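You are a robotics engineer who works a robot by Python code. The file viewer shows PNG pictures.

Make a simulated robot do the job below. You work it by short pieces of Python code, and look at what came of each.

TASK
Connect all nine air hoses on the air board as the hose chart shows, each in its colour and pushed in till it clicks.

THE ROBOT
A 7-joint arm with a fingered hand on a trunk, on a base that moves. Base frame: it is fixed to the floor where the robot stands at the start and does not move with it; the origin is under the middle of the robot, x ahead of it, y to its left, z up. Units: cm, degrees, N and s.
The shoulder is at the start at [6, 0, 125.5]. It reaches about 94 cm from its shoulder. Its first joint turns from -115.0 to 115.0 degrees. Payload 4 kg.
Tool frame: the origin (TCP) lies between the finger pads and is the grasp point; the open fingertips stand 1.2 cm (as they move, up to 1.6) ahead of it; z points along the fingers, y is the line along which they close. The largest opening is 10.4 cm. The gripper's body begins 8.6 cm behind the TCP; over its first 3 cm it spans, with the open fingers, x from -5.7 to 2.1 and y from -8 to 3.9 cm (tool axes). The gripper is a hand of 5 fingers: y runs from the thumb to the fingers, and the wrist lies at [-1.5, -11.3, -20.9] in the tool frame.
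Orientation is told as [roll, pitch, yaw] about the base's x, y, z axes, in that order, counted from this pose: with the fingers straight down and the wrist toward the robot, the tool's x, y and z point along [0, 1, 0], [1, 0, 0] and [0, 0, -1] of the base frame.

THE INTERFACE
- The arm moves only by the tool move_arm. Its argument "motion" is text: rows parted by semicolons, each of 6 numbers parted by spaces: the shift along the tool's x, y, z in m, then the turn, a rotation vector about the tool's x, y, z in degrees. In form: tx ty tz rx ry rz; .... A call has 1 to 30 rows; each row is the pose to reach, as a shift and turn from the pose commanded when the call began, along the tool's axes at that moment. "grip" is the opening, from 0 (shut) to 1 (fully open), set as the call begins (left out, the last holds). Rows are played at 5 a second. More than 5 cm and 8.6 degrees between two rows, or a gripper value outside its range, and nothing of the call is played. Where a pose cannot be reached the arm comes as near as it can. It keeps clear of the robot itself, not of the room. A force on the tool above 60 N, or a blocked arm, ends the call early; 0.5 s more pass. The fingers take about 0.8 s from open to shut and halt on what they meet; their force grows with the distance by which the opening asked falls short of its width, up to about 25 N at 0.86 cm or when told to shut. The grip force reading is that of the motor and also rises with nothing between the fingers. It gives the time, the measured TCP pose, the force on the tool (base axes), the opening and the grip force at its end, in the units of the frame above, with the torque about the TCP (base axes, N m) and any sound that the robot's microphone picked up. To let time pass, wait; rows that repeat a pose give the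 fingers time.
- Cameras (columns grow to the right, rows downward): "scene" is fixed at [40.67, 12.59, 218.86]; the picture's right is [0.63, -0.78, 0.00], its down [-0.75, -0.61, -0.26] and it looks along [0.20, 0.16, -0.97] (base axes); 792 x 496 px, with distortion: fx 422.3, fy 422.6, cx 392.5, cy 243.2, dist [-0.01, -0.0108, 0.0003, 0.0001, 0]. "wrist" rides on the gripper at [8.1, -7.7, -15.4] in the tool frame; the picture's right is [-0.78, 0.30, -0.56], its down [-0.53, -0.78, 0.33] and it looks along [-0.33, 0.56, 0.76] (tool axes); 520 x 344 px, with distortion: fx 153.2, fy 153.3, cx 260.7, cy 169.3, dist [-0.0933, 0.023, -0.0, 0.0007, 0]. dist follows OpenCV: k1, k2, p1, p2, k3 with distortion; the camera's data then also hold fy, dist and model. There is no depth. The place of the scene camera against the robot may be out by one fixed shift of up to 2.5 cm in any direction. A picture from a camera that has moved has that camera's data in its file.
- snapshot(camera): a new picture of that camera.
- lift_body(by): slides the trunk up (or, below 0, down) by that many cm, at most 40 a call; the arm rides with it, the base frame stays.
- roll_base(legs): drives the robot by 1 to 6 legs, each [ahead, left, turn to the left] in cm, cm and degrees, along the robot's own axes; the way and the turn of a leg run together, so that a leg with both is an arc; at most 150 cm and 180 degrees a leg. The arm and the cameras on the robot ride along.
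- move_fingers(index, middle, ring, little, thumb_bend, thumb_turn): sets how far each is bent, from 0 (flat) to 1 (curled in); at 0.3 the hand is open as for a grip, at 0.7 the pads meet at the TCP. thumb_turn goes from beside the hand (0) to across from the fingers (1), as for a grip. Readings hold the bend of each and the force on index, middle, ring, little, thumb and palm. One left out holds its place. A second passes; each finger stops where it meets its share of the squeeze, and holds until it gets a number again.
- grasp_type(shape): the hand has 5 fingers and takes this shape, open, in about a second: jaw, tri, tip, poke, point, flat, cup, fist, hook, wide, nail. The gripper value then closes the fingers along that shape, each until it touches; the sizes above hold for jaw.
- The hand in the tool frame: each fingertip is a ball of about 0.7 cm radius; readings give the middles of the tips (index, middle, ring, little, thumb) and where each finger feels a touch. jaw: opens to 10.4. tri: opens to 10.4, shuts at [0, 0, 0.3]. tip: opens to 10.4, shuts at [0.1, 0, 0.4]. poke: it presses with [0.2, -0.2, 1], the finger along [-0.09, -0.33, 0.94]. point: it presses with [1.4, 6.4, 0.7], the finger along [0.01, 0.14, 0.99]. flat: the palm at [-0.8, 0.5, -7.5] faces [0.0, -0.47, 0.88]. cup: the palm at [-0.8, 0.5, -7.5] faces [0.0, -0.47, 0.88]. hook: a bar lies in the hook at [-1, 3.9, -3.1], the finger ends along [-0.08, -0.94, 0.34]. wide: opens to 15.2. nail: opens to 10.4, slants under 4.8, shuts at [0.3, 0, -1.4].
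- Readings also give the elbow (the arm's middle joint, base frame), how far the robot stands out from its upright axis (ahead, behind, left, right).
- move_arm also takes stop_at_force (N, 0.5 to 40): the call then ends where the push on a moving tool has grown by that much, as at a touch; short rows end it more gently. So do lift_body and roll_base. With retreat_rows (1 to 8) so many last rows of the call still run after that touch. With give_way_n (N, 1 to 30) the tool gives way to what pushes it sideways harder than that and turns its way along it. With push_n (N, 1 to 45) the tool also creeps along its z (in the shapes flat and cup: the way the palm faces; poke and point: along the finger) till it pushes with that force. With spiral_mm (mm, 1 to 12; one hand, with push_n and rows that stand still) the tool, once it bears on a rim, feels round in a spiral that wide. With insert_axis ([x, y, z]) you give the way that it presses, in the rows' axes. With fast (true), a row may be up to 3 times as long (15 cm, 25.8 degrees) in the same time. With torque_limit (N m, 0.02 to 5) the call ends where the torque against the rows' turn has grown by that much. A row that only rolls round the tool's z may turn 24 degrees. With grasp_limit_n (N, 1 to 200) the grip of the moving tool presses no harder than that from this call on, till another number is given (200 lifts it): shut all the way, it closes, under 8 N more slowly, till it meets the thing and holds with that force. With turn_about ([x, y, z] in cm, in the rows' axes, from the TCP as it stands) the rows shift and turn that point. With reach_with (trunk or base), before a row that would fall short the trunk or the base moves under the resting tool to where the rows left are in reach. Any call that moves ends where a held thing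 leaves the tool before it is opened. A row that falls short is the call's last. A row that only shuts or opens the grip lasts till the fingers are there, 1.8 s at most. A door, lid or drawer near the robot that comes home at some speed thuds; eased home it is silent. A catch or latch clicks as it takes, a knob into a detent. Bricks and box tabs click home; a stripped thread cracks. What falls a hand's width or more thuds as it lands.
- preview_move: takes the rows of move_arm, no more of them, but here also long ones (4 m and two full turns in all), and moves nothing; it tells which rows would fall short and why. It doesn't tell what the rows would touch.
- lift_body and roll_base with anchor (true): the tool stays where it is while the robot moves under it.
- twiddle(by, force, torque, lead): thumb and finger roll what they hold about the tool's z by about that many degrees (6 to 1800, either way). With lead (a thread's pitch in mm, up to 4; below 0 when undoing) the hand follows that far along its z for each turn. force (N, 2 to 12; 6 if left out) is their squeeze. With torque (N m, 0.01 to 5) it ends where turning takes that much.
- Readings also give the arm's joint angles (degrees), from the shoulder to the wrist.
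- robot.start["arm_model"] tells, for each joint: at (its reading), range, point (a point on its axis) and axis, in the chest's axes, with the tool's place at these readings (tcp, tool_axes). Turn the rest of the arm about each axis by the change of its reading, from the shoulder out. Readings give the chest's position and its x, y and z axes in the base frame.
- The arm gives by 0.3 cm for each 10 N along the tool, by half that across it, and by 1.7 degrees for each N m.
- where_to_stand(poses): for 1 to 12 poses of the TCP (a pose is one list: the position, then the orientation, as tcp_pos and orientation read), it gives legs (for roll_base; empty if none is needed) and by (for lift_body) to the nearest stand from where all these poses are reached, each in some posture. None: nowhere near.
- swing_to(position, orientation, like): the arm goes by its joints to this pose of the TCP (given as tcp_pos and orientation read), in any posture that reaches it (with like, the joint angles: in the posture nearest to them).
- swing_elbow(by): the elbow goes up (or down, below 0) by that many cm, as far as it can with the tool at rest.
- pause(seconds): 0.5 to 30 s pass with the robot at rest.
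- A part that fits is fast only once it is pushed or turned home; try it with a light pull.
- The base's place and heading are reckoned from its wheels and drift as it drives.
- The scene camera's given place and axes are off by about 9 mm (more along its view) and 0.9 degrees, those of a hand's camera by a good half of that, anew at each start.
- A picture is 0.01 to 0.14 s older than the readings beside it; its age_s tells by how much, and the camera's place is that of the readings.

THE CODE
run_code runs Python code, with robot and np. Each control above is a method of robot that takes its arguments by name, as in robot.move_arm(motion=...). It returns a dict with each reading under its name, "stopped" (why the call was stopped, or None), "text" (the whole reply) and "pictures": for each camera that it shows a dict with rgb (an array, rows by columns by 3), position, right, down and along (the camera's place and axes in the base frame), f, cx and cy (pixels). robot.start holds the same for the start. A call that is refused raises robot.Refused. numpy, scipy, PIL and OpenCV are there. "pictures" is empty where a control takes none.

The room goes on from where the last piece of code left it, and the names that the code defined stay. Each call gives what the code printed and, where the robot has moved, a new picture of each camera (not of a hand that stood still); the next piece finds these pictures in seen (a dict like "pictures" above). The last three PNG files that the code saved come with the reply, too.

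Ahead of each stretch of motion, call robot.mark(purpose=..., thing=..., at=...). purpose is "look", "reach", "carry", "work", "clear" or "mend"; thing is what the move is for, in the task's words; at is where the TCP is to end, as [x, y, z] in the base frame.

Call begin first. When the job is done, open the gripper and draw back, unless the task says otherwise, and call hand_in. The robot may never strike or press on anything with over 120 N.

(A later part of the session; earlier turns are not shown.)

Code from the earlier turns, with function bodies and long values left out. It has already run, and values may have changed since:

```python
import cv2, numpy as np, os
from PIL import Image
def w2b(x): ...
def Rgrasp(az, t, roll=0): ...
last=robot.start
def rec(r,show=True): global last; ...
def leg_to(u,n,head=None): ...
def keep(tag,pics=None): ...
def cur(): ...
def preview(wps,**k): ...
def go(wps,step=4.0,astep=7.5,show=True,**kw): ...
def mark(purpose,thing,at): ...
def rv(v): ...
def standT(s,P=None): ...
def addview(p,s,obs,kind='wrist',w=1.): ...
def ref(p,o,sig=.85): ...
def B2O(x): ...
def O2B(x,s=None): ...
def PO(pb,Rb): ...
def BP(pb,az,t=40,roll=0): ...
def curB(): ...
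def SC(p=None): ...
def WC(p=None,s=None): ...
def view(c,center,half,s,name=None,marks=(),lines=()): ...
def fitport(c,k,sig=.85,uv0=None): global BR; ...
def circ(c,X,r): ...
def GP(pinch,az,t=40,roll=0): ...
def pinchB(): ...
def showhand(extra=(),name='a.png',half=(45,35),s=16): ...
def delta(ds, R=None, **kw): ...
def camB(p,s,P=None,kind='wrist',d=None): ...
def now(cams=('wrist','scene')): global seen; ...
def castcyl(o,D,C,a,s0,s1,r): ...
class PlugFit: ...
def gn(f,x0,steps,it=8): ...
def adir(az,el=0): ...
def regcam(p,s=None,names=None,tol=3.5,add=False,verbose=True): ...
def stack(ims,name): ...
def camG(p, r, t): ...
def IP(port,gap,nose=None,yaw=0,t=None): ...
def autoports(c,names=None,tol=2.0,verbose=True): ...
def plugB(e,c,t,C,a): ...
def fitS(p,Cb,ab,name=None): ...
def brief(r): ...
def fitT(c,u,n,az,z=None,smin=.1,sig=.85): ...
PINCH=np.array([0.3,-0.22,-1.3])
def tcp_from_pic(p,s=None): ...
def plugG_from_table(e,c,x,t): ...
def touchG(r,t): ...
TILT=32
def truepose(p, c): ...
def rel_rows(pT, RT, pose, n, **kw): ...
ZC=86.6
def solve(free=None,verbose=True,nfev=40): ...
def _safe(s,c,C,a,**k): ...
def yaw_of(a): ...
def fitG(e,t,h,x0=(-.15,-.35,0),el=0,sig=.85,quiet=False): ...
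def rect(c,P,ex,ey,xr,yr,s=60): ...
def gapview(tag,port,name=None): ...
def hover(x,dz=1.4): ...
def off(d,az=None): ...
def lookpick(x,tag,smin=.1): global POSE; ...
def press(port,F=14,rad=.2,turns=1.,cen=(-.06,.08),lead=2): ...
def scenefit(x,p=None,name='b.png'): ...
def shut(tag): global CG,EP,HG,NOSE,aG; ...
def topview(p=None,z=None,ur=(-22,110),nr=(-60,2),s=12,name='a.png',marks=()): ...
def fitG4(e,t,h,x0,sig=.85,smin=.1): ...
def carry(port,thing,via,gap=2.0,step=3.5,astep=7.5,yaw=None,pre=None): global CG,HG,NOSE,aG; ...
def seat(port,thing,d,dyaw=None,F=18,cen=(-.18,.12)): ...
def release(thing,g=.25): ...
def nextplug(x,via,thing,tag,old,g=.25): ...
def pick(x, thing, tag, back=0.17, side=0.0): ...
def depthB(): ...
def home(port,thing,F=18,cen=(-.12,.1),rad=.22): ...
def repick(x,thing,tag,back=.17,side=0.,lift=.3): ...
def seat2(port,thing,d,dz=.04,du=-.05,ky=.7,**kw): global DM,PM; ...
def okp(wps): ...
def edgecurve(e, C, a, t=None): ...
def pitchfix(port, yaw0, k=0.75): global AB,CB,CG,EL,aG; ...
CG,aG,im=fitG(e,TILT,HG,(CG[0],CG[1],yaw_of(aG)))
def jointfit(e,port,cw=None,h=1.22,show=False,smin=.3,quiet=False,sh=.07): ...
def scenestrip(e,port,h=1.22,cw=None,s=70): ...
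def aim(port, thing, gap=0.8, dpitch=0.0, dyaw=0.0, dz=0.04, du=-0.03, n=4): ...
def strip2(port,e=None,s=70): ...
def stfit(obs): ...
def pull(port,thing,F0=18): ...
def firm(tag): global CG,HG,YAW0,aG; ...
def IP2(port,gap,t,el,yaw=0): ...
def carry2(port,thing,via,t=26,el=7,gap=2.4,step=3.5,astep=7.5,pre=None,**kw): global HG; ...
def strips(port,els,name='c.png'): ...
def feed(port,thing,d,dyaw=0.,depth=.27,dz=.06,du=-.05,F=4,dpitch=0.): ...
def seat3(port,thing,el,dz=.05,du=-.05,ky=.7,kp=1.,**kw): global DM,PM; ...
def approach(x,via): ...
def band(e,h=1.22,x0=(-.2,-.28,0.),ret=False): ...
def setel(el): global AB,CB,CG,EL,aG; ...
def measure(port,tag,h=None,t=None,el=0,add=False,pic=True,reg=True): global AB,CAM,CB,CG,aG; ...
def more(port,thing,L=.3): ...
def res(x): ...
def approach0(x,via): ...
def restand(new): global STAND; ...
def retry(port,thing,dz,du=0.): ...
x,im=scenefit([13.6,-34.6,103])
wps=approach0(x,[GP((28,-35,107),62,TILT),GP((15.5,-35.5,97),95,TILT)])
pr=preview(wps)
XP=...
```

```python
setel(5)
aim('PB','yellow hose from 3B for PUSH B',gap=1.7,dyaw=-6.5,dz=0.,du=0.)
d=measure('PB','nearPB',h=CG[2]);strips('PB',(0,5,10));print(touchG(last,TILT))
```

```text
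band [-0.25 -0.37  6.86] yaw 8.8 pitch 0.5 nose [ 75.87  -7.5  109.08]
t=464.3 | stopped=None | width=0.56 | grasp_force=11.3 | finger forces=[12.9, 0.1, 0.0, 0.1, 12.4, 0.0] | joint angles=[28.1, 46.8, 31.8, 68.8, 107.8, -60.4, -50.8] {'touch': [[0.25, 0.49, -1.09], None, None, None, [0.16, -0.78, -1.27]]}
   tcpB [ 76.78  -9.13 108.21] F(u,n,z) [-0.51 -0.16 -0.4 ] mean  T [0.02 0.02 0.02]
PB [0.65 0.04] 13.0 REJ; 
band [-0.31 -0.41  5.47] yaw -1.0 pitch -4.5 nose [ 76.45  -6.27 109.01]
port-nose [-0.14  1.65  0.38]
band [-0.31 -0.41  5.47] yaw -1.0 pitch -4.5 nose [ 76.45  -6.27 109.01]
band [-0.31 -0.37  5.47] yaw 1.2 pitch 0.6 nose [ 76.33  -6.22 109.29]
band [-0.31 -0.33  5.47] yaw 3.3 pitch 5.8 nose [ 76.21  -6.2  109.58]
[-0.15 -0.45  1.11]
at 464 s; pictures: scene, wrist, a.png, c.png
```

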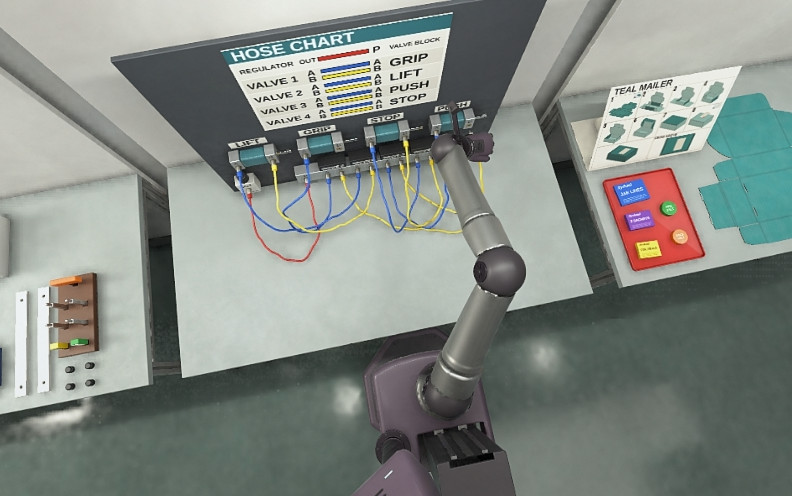

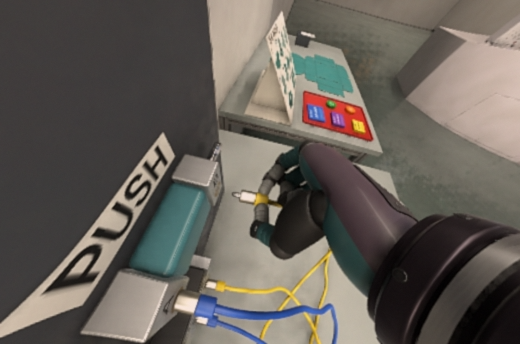

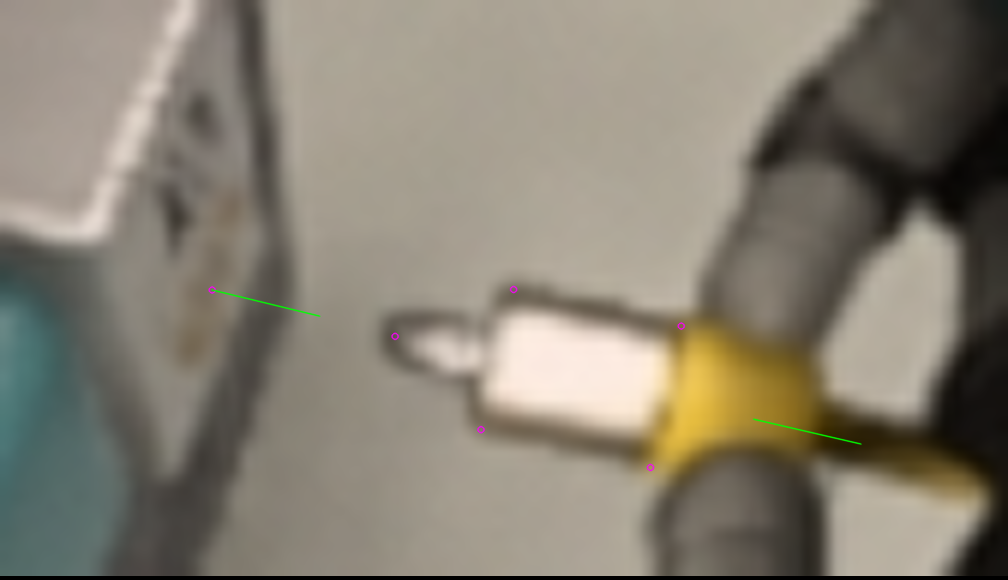

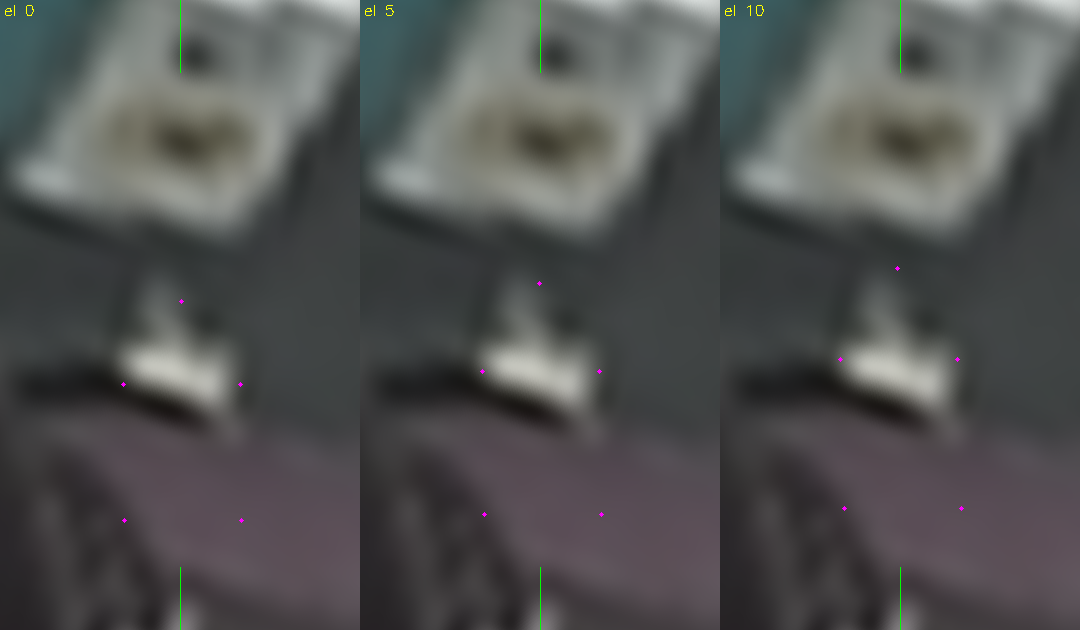

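```python
print(seat3('PB','yellow hose from 3B for PUSH B',5.0,kp=0.,ky=0.,dz=0.,du=.07))
```

```text
band [-0.31 -0.37  5.47] yaw 1.2 pitch 0.6 nose [ 76.33  -6.22 109.29]
d [-0.02  1.6   0.09] tilt 27.4 dpitch -0.0
t=465.9 | stopped=None | width=0.57 | grasp_force=22.4 | finger forces=[15.2, 0.1, 0.0, 0.0, 13.3, 0.1] | joint angles=[26.5, 49.9, 31.8, 63.2, 107.9, -61.9, -53.1] {'touch': [[0.74, 0.46, -0.96], None, None, None, [0.21, -0.87, -1.14]]}
   tcpB [ 77.06  -7.28 108.16] F(u,n,z) [ 2.2  -3.37 -1.2 ] mean  T [ 0.04  0.06 -0.05]
depth 0.25 Fn 3.4 net 0.14
t=468.5 | stopped=None | width=0.57 | grasp_force=25.2 | finger forces=[24.2, 0.0, 0.0, 0.0, 23.9, 0.1] | joint angles=[25.3, 51.8, 31.9, 59.8, 107.9, -63.1, -54.4] {'touch': [[0.29, 0.56, -1.17], None, None, None, [-0.13, -0.8, -1.18]]}
   tcpB [ 77.01  -6.34 108.24] F(u,n,z) [ -0.23 -13.92   0.  ] mean  T [ 0.18 -0.01  0.03]
[0.38, 0.87, -1.31] [-0.37, -1.23, -1.57]
NO SNAP
False
at 468 s; pictures: scene, wrist, a.png
```

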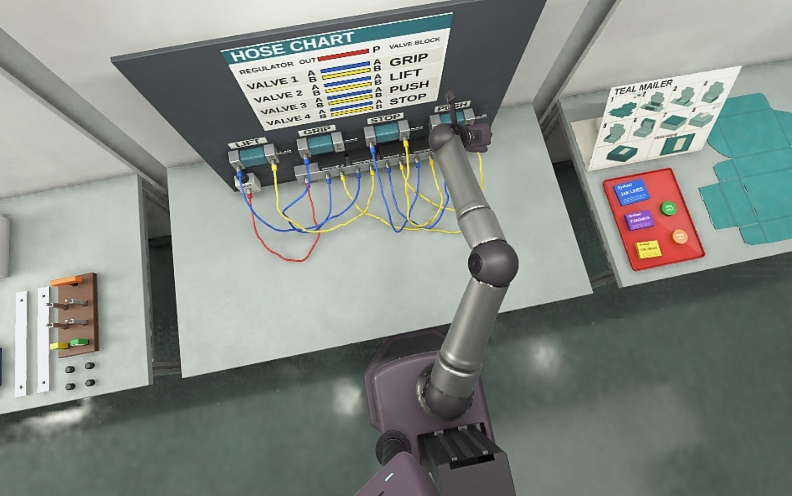

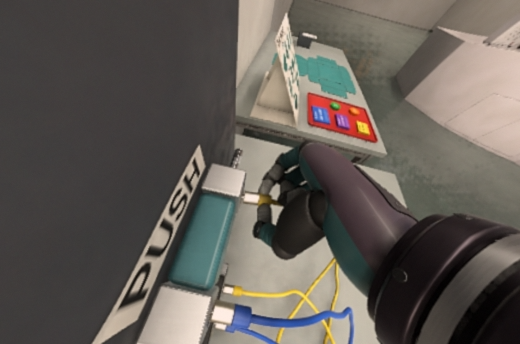

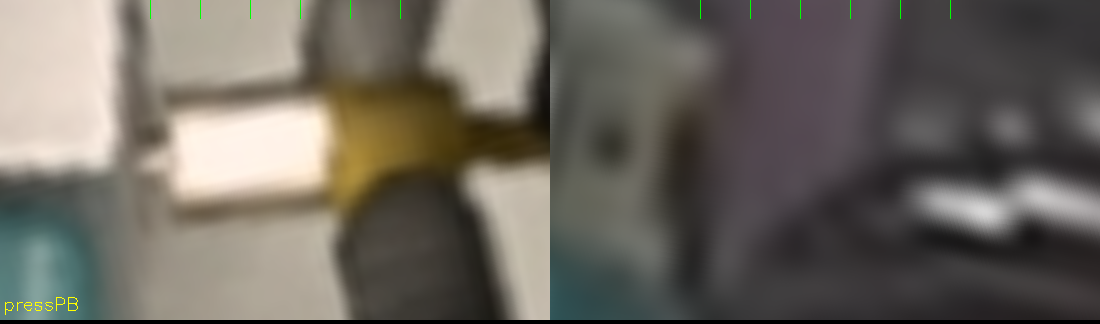

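```python
mark('work','yellow hose from 3B for PUSH B',B2O(curB()[0]+[-.3,.3,0]))
r=press('PB',F=17,rad=.15,turns=1,cen=(-.33,.04),lead=3)
if r.get('heard'): print('PULL',pull('PB','yellow hose from 3B for PUSH B'))
```

```text
t=471.1 | stopped=None | width=0.6 | grasp_force=24.4 | finger forces=[27.1, 0.0, 0.0, 0.0, 25.8, 0.0] | joint angles=[24.9, 52.1, 31.9, 59.1, 107.9, -63.5, -54.4] {'touch': [[0.27, 0.51, -1.27], None, None, None, [0.06, -0.79, -1.33]], 'heard': 'snap'}
   tcpB [ 76.67  -6.15 108.4 ] F(u,n,z) [  0.72 -15.72  -1.8 ] mean  T [ 0.19  0.02 -0.01]
[0.37, 0.9, -1.35] [-0.12, -1.21, -1.63]
t=472.3 | stopped=None | width=0.58 | grasp_force=24.3 | finger forces=[25.4, 0.1, 0.0, 0.0, 24.5, 0.1] | joint angles=[25.6, 51.0, 32.1, 61.2, 107.8, -62.7, -53.6] {'touch': [[0.28, 0.54, -1.19], None, None, None, [0.22, -0.85, -1.32]]}
   tcpB [ 76.57  -6.46 108.29] F(u,n,z) [ 2.03  1.63 -0.7 ] mean  T [-0.05  0.02  0.01]
PULL 1.6299809589421324
at 472 s; pictures: scene, wrist, a.png, c.png
```

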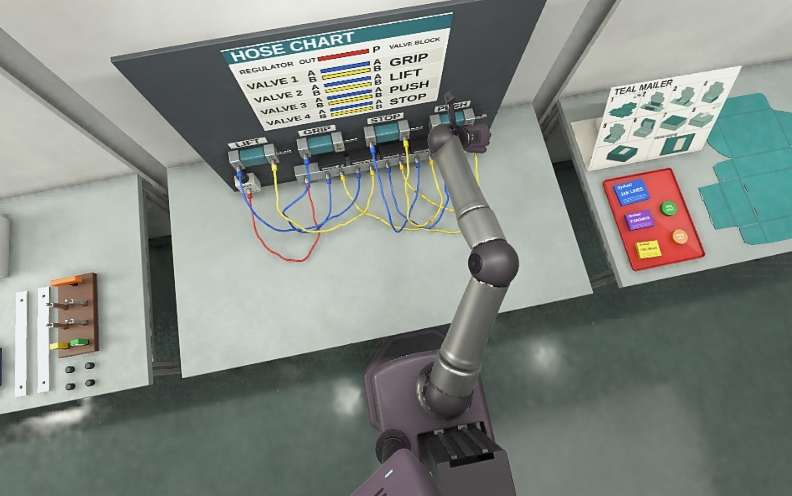

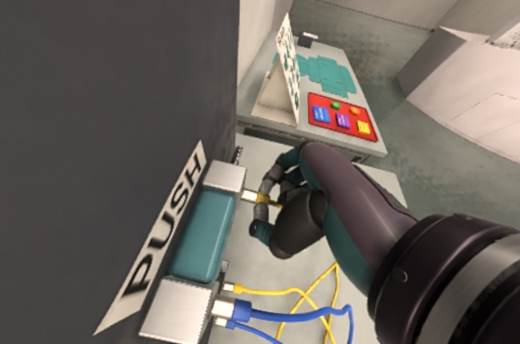

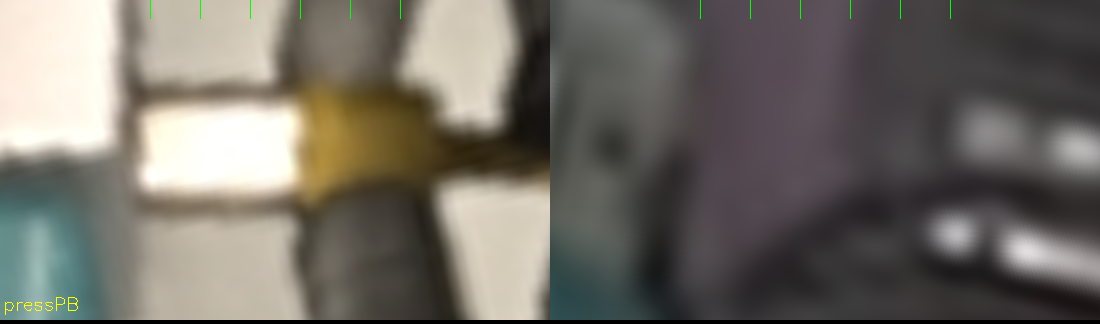

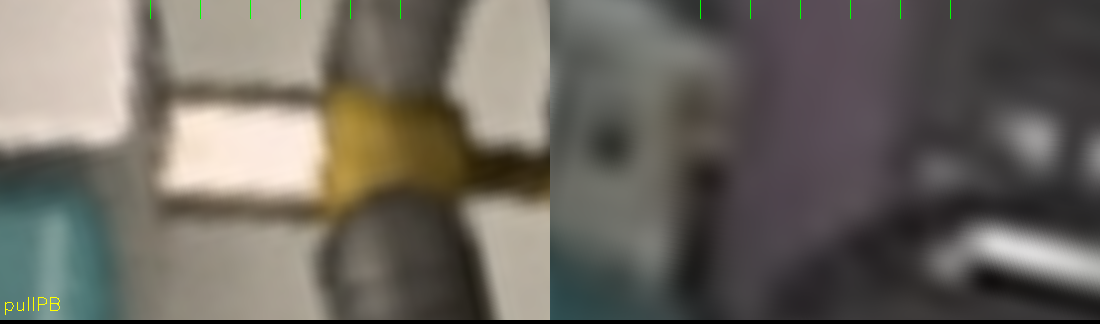

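```python
mark('work','light pull on yellow hose in PUSH B',cur()[0])
r=delta([(0,-.15,0),(0,-.26,0),(0,-.26,0)])
now();keep('pullPB2');gapview('pullPB2','PB','a.png');topview(name='b.png');
```

```text
t=473.1 | stopped=None | width=0.51 | grasp_force=25.1 | finger forces=[23.8, 0.1, 0.0, 0.0, 22.0, 0.0] | joint angles=[25.7, 50.7, 32.1, 61.8, 107.8, -62.6, -53.5] {'touch': [[0.4, 0.49, -1.23], None, None, None, [0.32, -0.76, -1.3]]}
   tcpB [ 76.48  -6.57 108.21] F(u,n,z) [ 2.12  6.46 -0.7 ] mean  T [-0.1   0.02 -0.01]
at 473 s; pictures: scene, wrist, a.png, b.png
```

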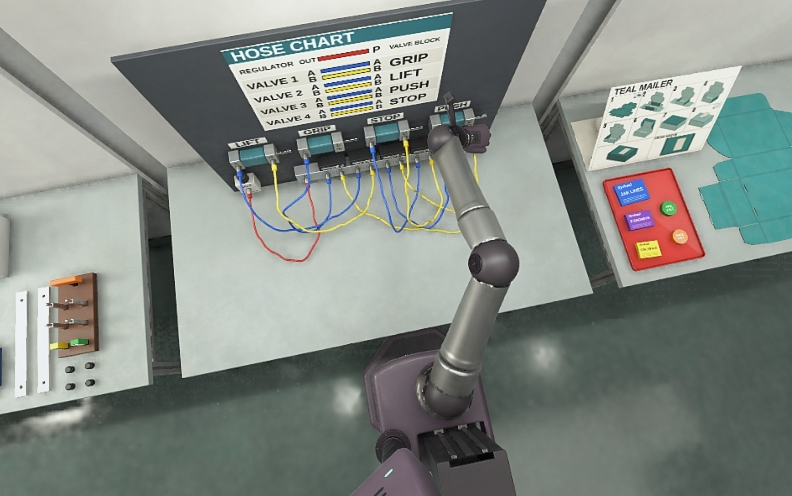

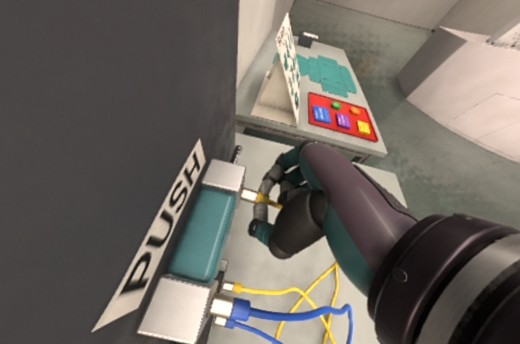

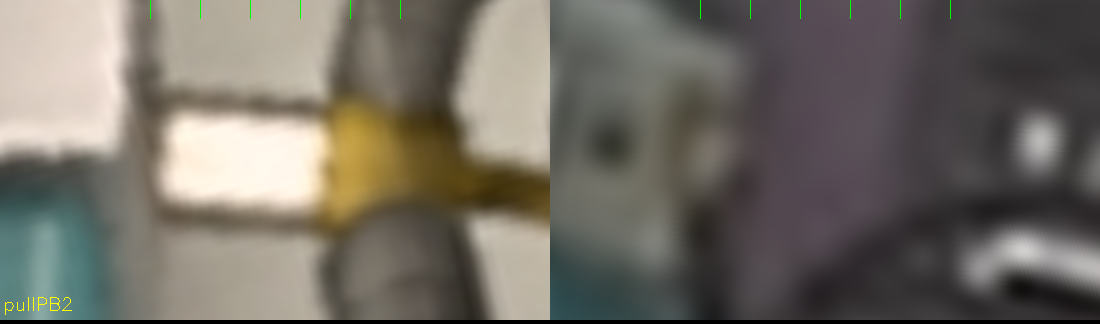

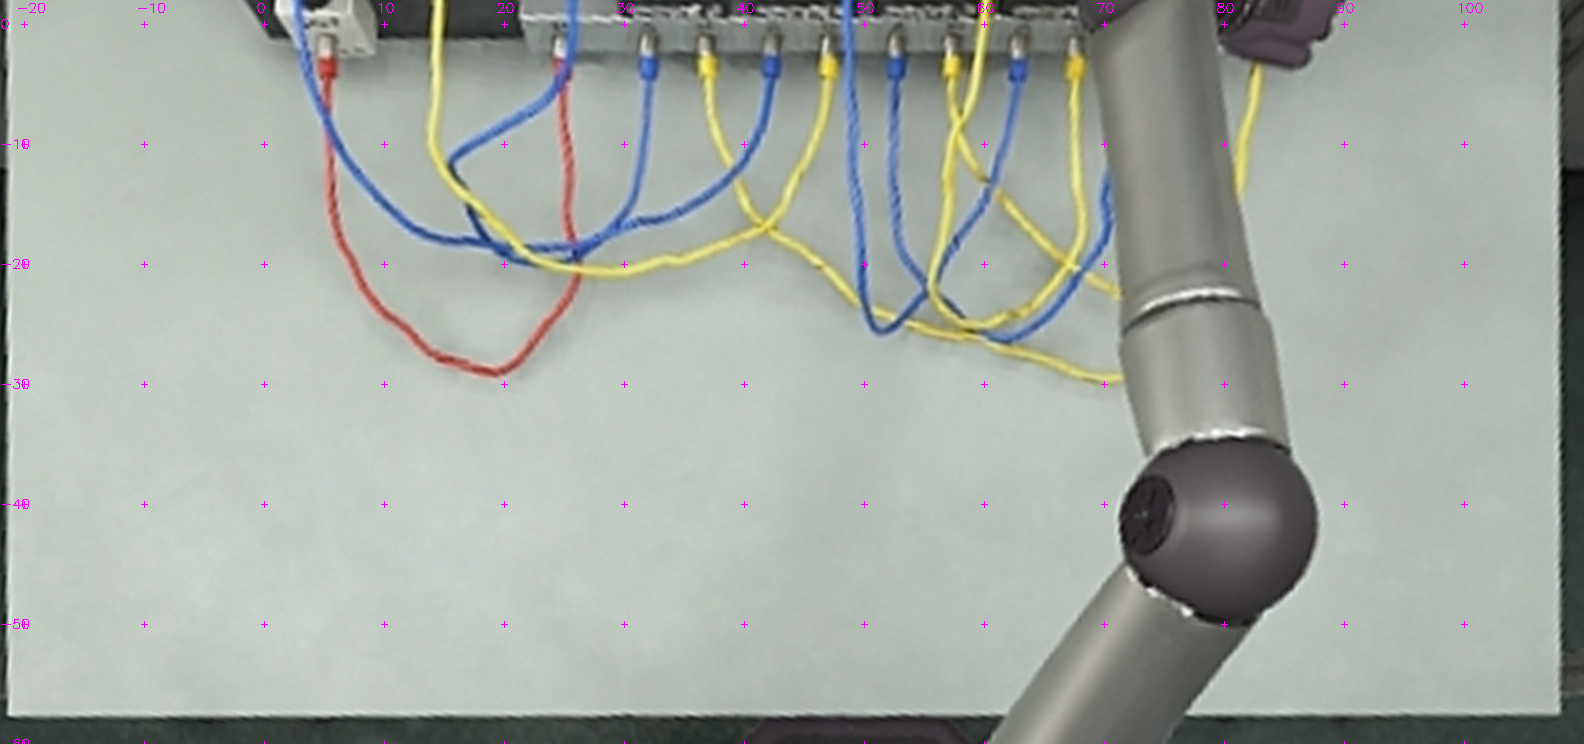

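```python
release('yellow hose in PUSH B',.24)
wps=[off((0,-1.5,2.5)),off((0,-8,4.5)),GP((82,-28,112),-35,TILT),GP((82,-41,103),-72,TILT)]
pr=preview(wps)
if 'every row is in reach' in pr['text']:
    mark('reach','yellow hose from 1B for GRIP B',hover(np.array([81.3,-31.7,-103]))[0]);go(wps)
    now();e=keep('wayY1R');topview(ur=(40,108),nr=(-55,2),s=18,name='b.png')
    stack([view(WC(),(260,172),(260,172),3,None)],'a.png')
```

```text
13 every row is in reach
fingertips at the last pose, as now bent (base frame): [[85.5, 2.1, 102.9], [83.7, 5.4, 105.3], [82.2, 6.4, 105.2], [80.8, 6.8, 105.2], [86.9, 6.0, 103.0]]
t=477.5 | stopped=None | width=2.57 | grasp_force=0.1 | finger forces=[0.0, 0.0, 0.0, 0.0, 0.1, 0.1] | joint angles=[35.1, 32.9, 21.3, 104.9, 123.2, -77.6, 7.3] {}
   tcpB [ 82.55 -41.11 101.59] F(u,n,z) [-0.42  0.05 -0.8 ] mean  T [-0.01  0.   -0.03]
   miss [ 0.07 -0.03 -0.15] 0.19
at 477 s; pictures: scene, wrist, b.png, a.png
```

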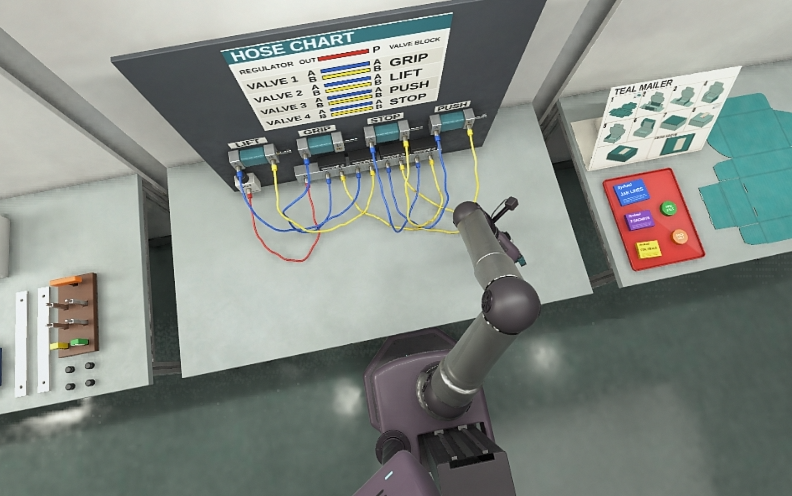

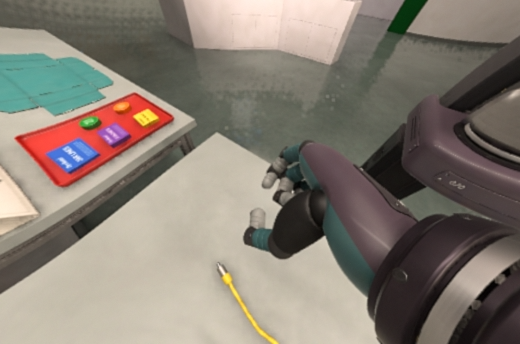

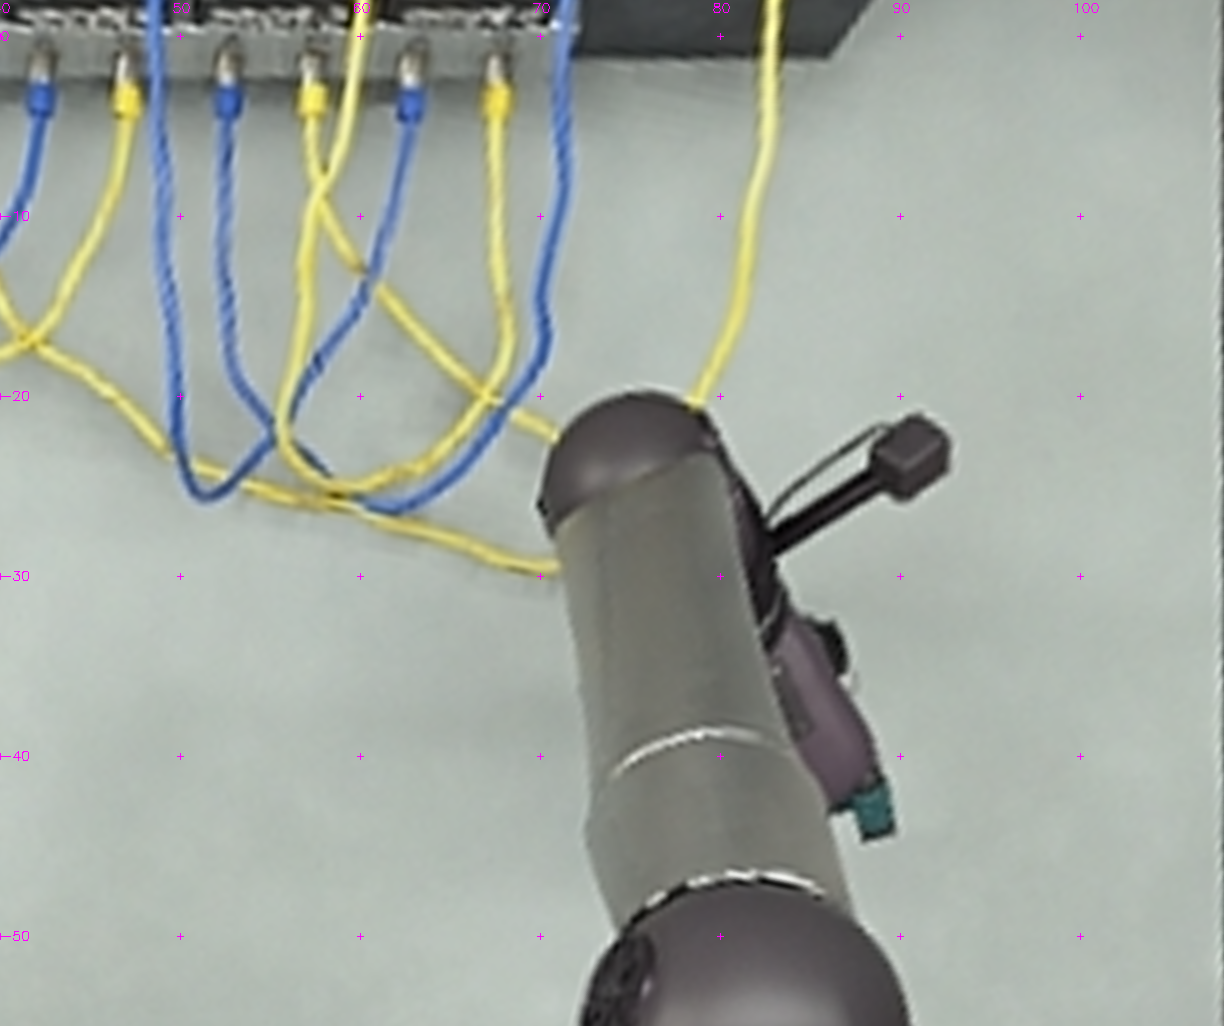

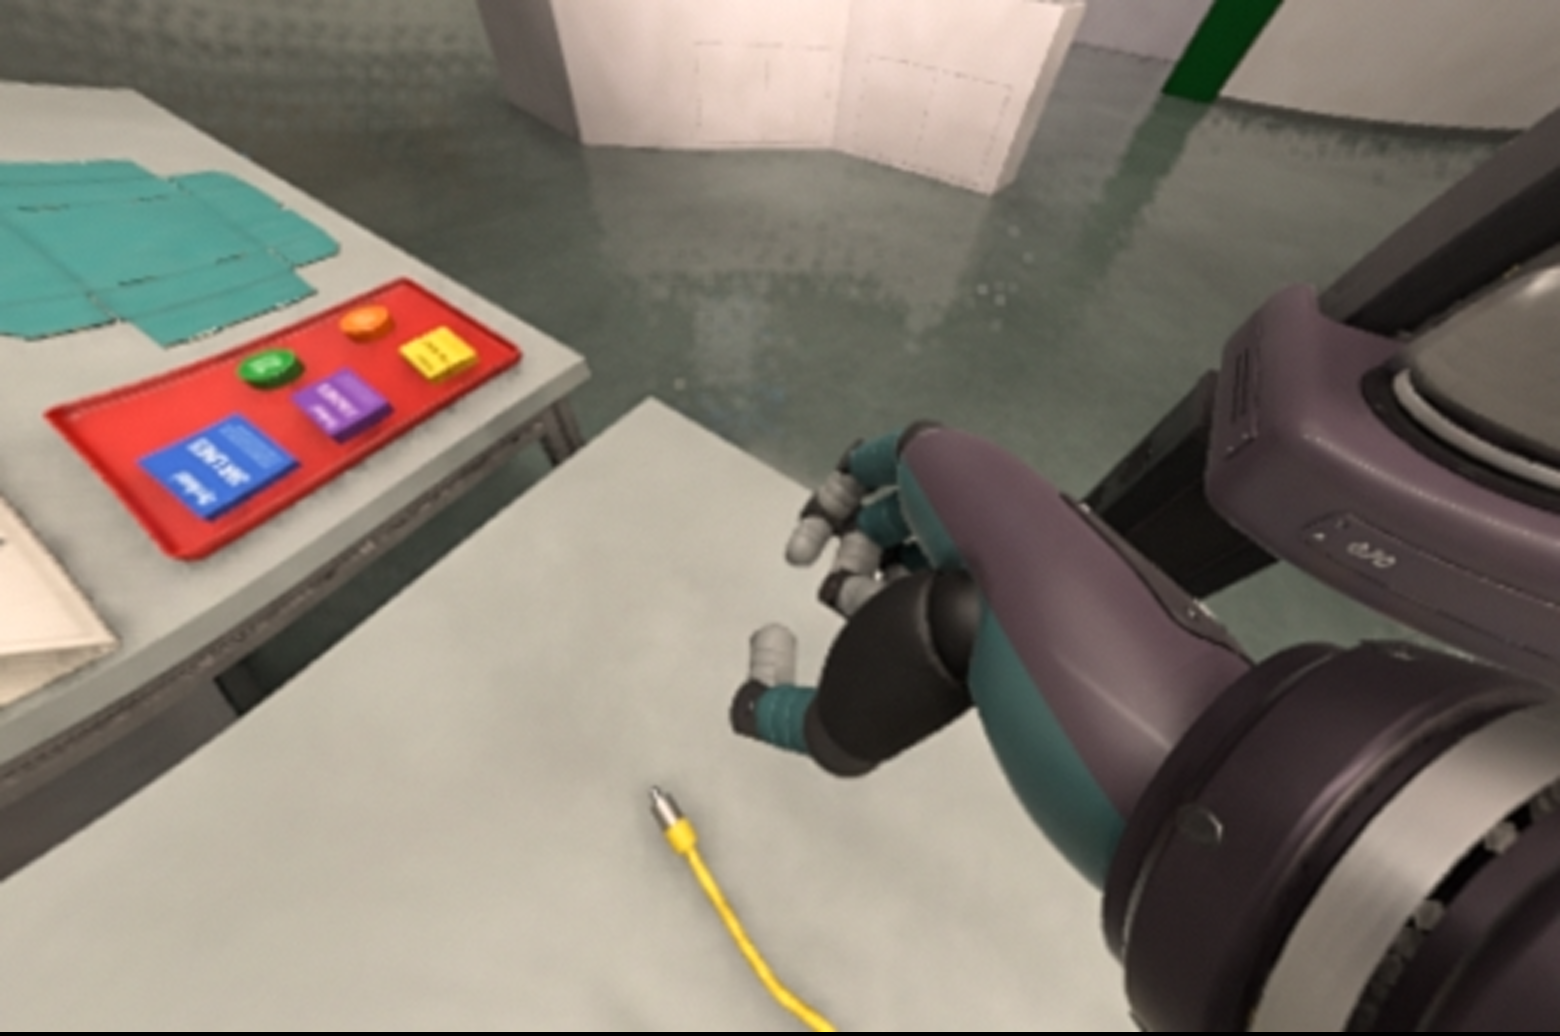

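```python
XP=lookpick(np.array([81.4,-31.6,-104.]),'wayY1Rb');print(XP)
wps=[GP((XP[0]+.3,XP[1]-3,93),-72,TILT),GP((XP[0],XP[1]-.3,89.8),-72,TILT),GP((XP[0],XP[1],ZC+1.5),-72,TILT)]
pr=preview(wps)
if 'every row is in reach' in pr['text']:
    go(wps,grip=.29);XP=lookpick(XP,'hovY1R');print(XP,last['fingertips'])
```

```text
on table [  81.35  -31.76 -105.69] rms 5.4
pinch [ 81.94 -41.11 102.82]
[  81.35  -31.76 -105.69]
6 every row is in reach
fingertips at the last pose, as now bent (base frame): [[90.7, 9.8, 88.2], [89.1, 13.1, 90.5], [87.5, 14.0, 90.3], [86.4, 14.5, 90.3], [92.2, 13.7, 88.3]]
t=479.1 | stopped=None | width=3.05 | grasp_force=0.1 | finger forces=[0.0, 0.0, 0.0, 0.0, 0.1, 0.1] | joint angles=[26.1, 60.7, 17.9, 83.9, 118.6, -76.6, 15.4] {}
   tcpB [ 81.73 -31.7   86.87] F(u,n,z) [ 0.59 -0.42 -0.1 ] mean  T [ 0.   -0.02 -0.01]
   miss [-0.1   0.13  0.03] 0.1
on table [  81.25  -31.77 -104.98] rms 6.6
pinch [ 81.11 -31.77  88.1 ]
[  81.25  -31.77 -104.98] [[0.14, 2.17, -1.41], [-0.93, -0.41, -4.84], [-2.59, -0.75, -5.53], [-3.57, -0.78, -6.19], [0.17, -2.26, -1.5]]
at 479 s; pictures: scene, wrist, a.png
```

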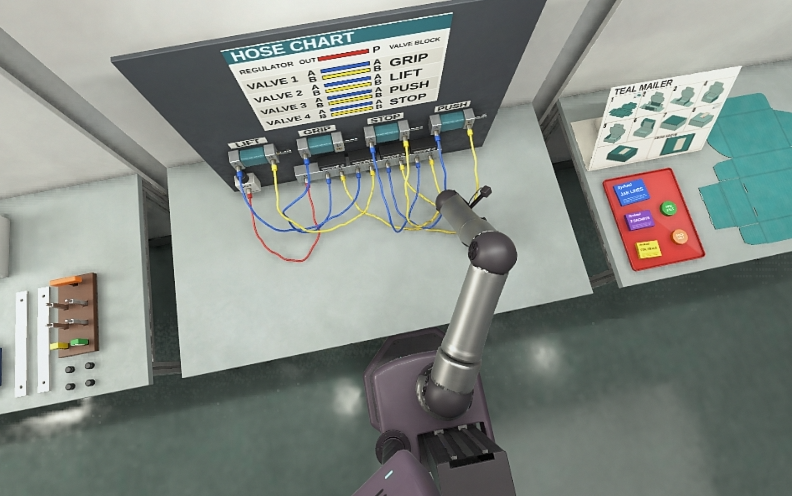

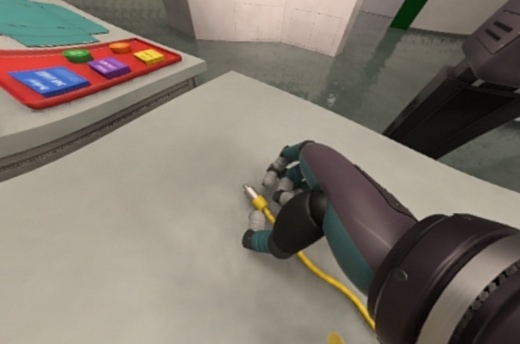

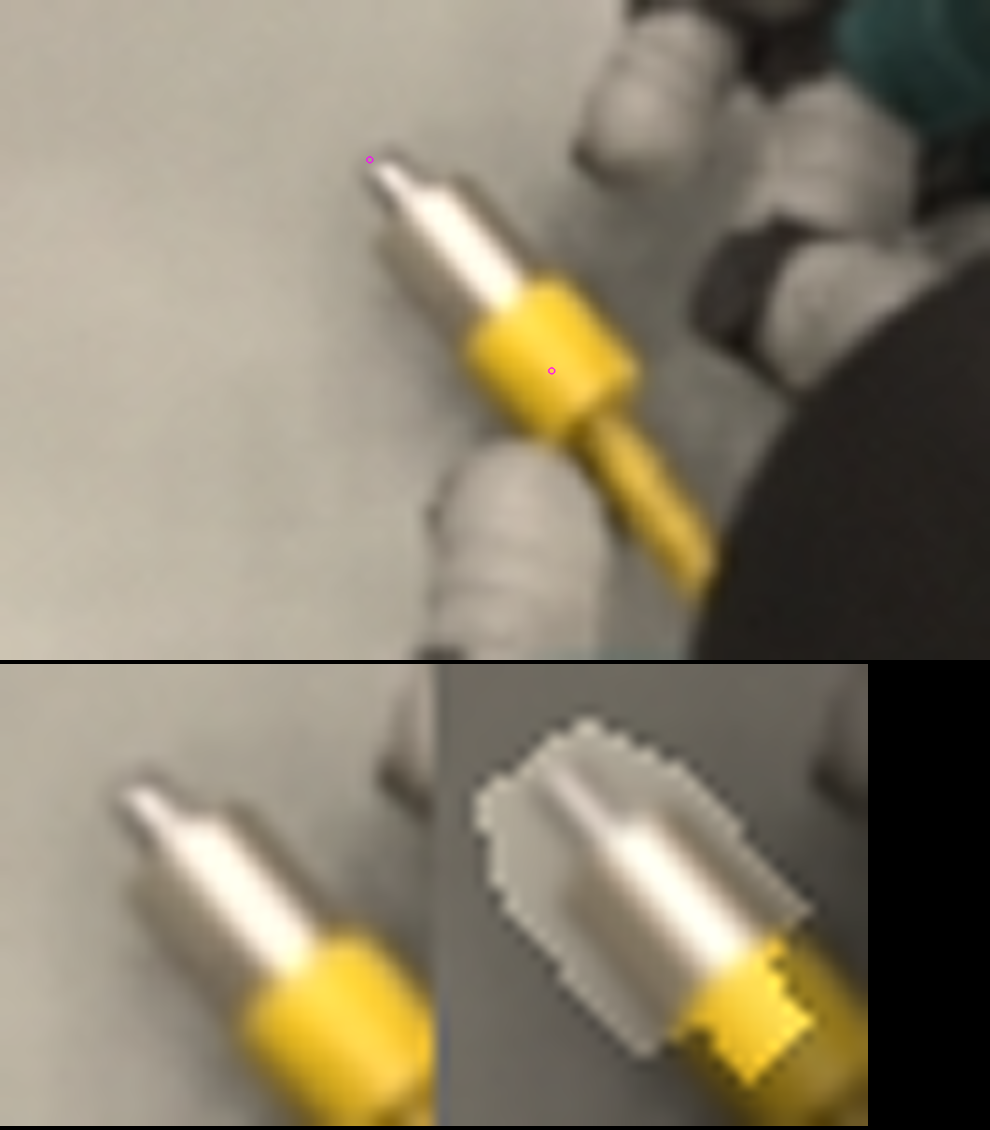

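```python
Z=87.15
wps=[GP((81.8,-31.95,Z),-73,TILT),GP((80.9,-34.8,Z),-88,TILT),GP((79.5,-37.6,Z),-104,TILT),GP((78.6,-39.0,Z),-113,TILT)]
mark('reach','yellow hose from 1B for GRIP B',wps[-1][0])
go(wps[:1],step=.7,show=False)
go(wps[1:],step=1.5,astep=6.5)
XP=lookpick(np.array([78.9,-38.3,-114.]),'swY1R');print(XP)
```

```text
miss [ 0.19 -0.1  -0.05] 0.41
t=482.9 | stopped=None | width=3.06 | grasp_force=0.0 | finger forces=[0.0, 0.0, 0.1, 0.0, 0.1, 0.0] | joint angles=[31.3, 64.3, 19.1, 77.8, 142.2, -88.2, 35.6] {}
   tcpB [ 78.59 -39.31  85.97] F(u,n,z) [-0.25 -0.33  0.5 ] mean  T [0.01 0.02 0.  ]
   miss [-0.32  0.05  0.08] 0.21
on table [  78.85  -38.27 -128.54] rms 7.2
pinch [ 78.28 -38.84  87.18]
[  78.85  -38.27 -128.54]
at 483 s; pictures: scene, wrist, a.png
```

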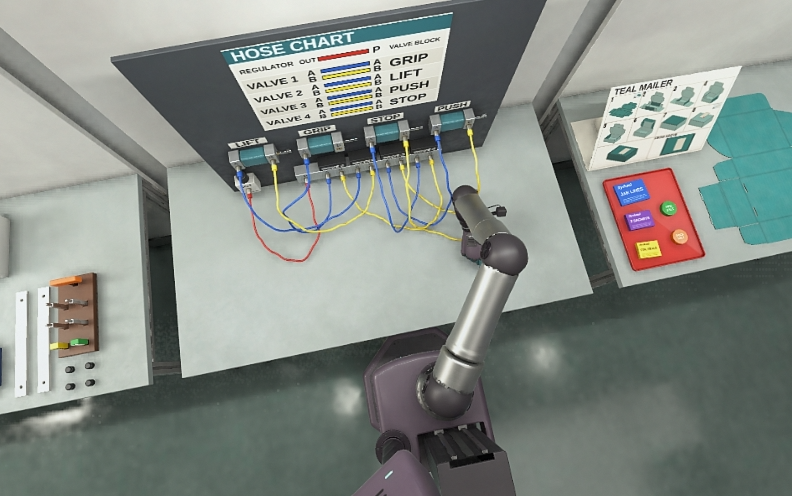

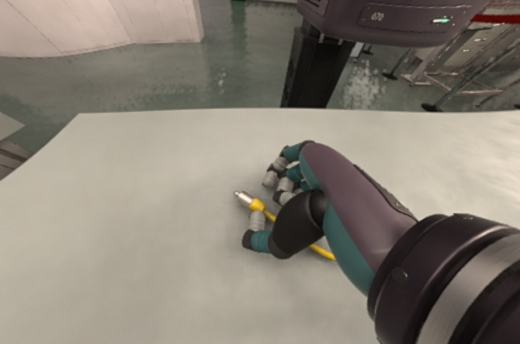

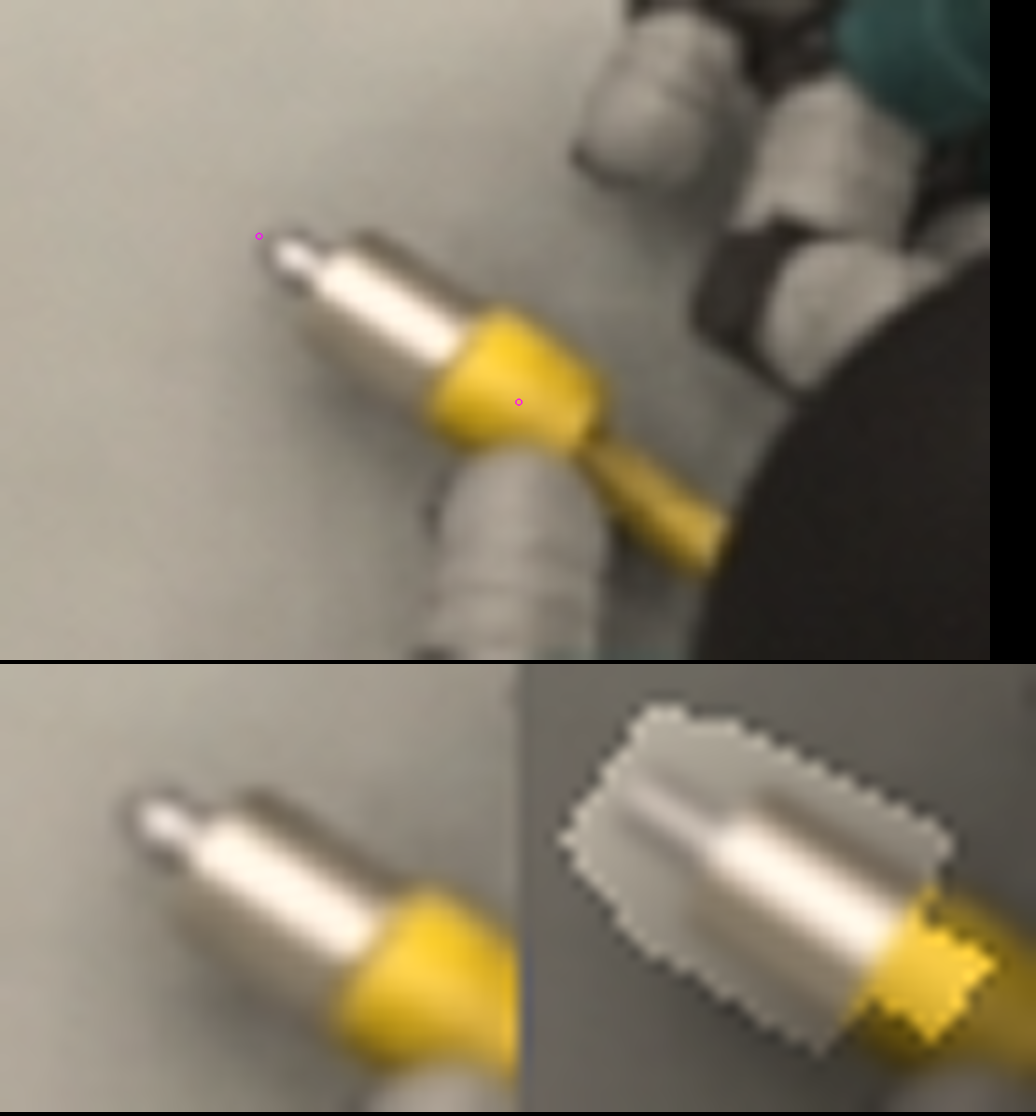

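```python
x=XP.copy();x[2]=-126.5
R=Rgrasp(x[2],TILT);pT=np.array([x[0],x[1],87.15])-.17*adir(x[2])-R@PINCH
dd=rel_rows(pT,R,POSE,1)[0];print(dd)
mark('reach','yellow hose from 1B for GRIP B',B2O(pT))
r=delta([dd*.25,dd*.7,dd],grip=.25)
XP=lookpick(x,'swY1Rb');print(XP)
```

```text
[  0.33   0.6   -0.03  -0.14   0.09 -13.3 ]
t=484.0 | stopped=None | width=2.59 | grasp_force=0.1 | finger forces=[0.0, 0.2, 0.0, 0.0, 0.0, 0.0] | joint angles=[33.2, 68.1, 19.0, 68.9, 149.3, -93.8, 40.0] {}
   tcpB [ 79.02 -38.66  85.79] F(u,n,z) [ 0.34 -0.11  1.  ] mean  T [-0.01 -0.01  0.  ]
on table [  78.81  -38.18 -129.29] rms 7.4
pinch [ 78.59 -38.2   87.1 ]
[  78.81  -38.18 -129.29]
at 484 s; pictures: scene, wrist, a.png
```

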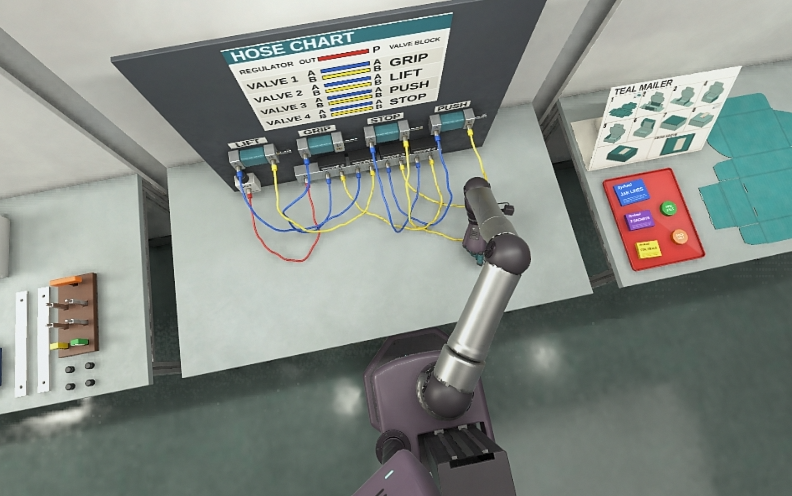

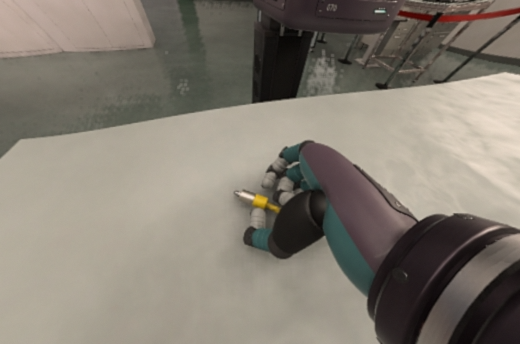

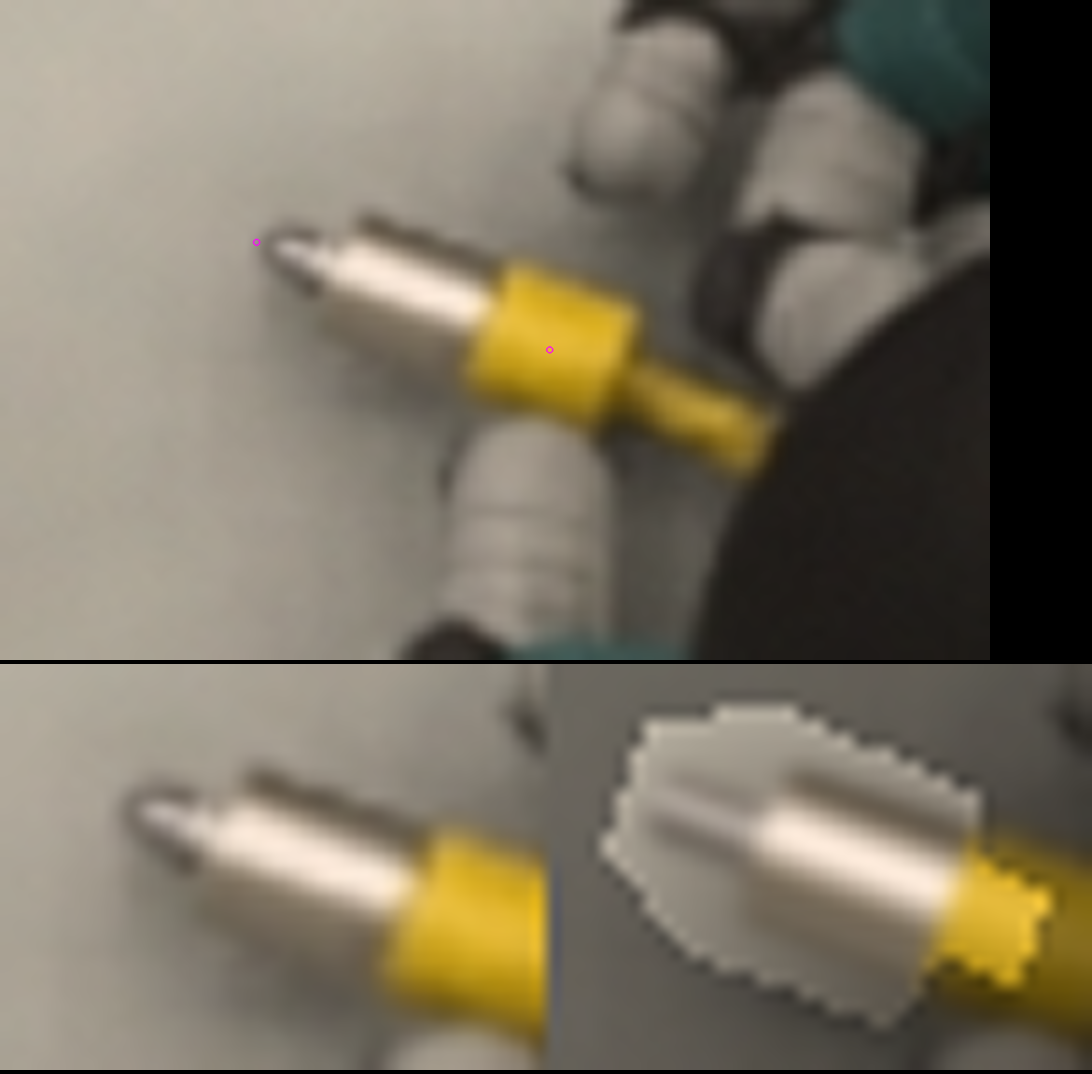

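```python
import inspect
now()
a=cv2.resize(seen['wrist']['rgb'],None,fx=2.4,fy=2.4,interpolation=cv2.INTER_CUBIC)
Image.fromarray(a).save('b.png')
topview(name='c.png')
XP=lookpick(XP,'Y1chk');print(XP,curB()[0])
```

```text
on table [  78.79  -38.21 -129.18] rms 8.3
pinch [ 78.59 -38.2   87.1 ]
[  78.79  -38.21 -129.18] [ 79.02 -38.66  85.79]
at 484 s; pictures: b.png, c.png, a.png
```

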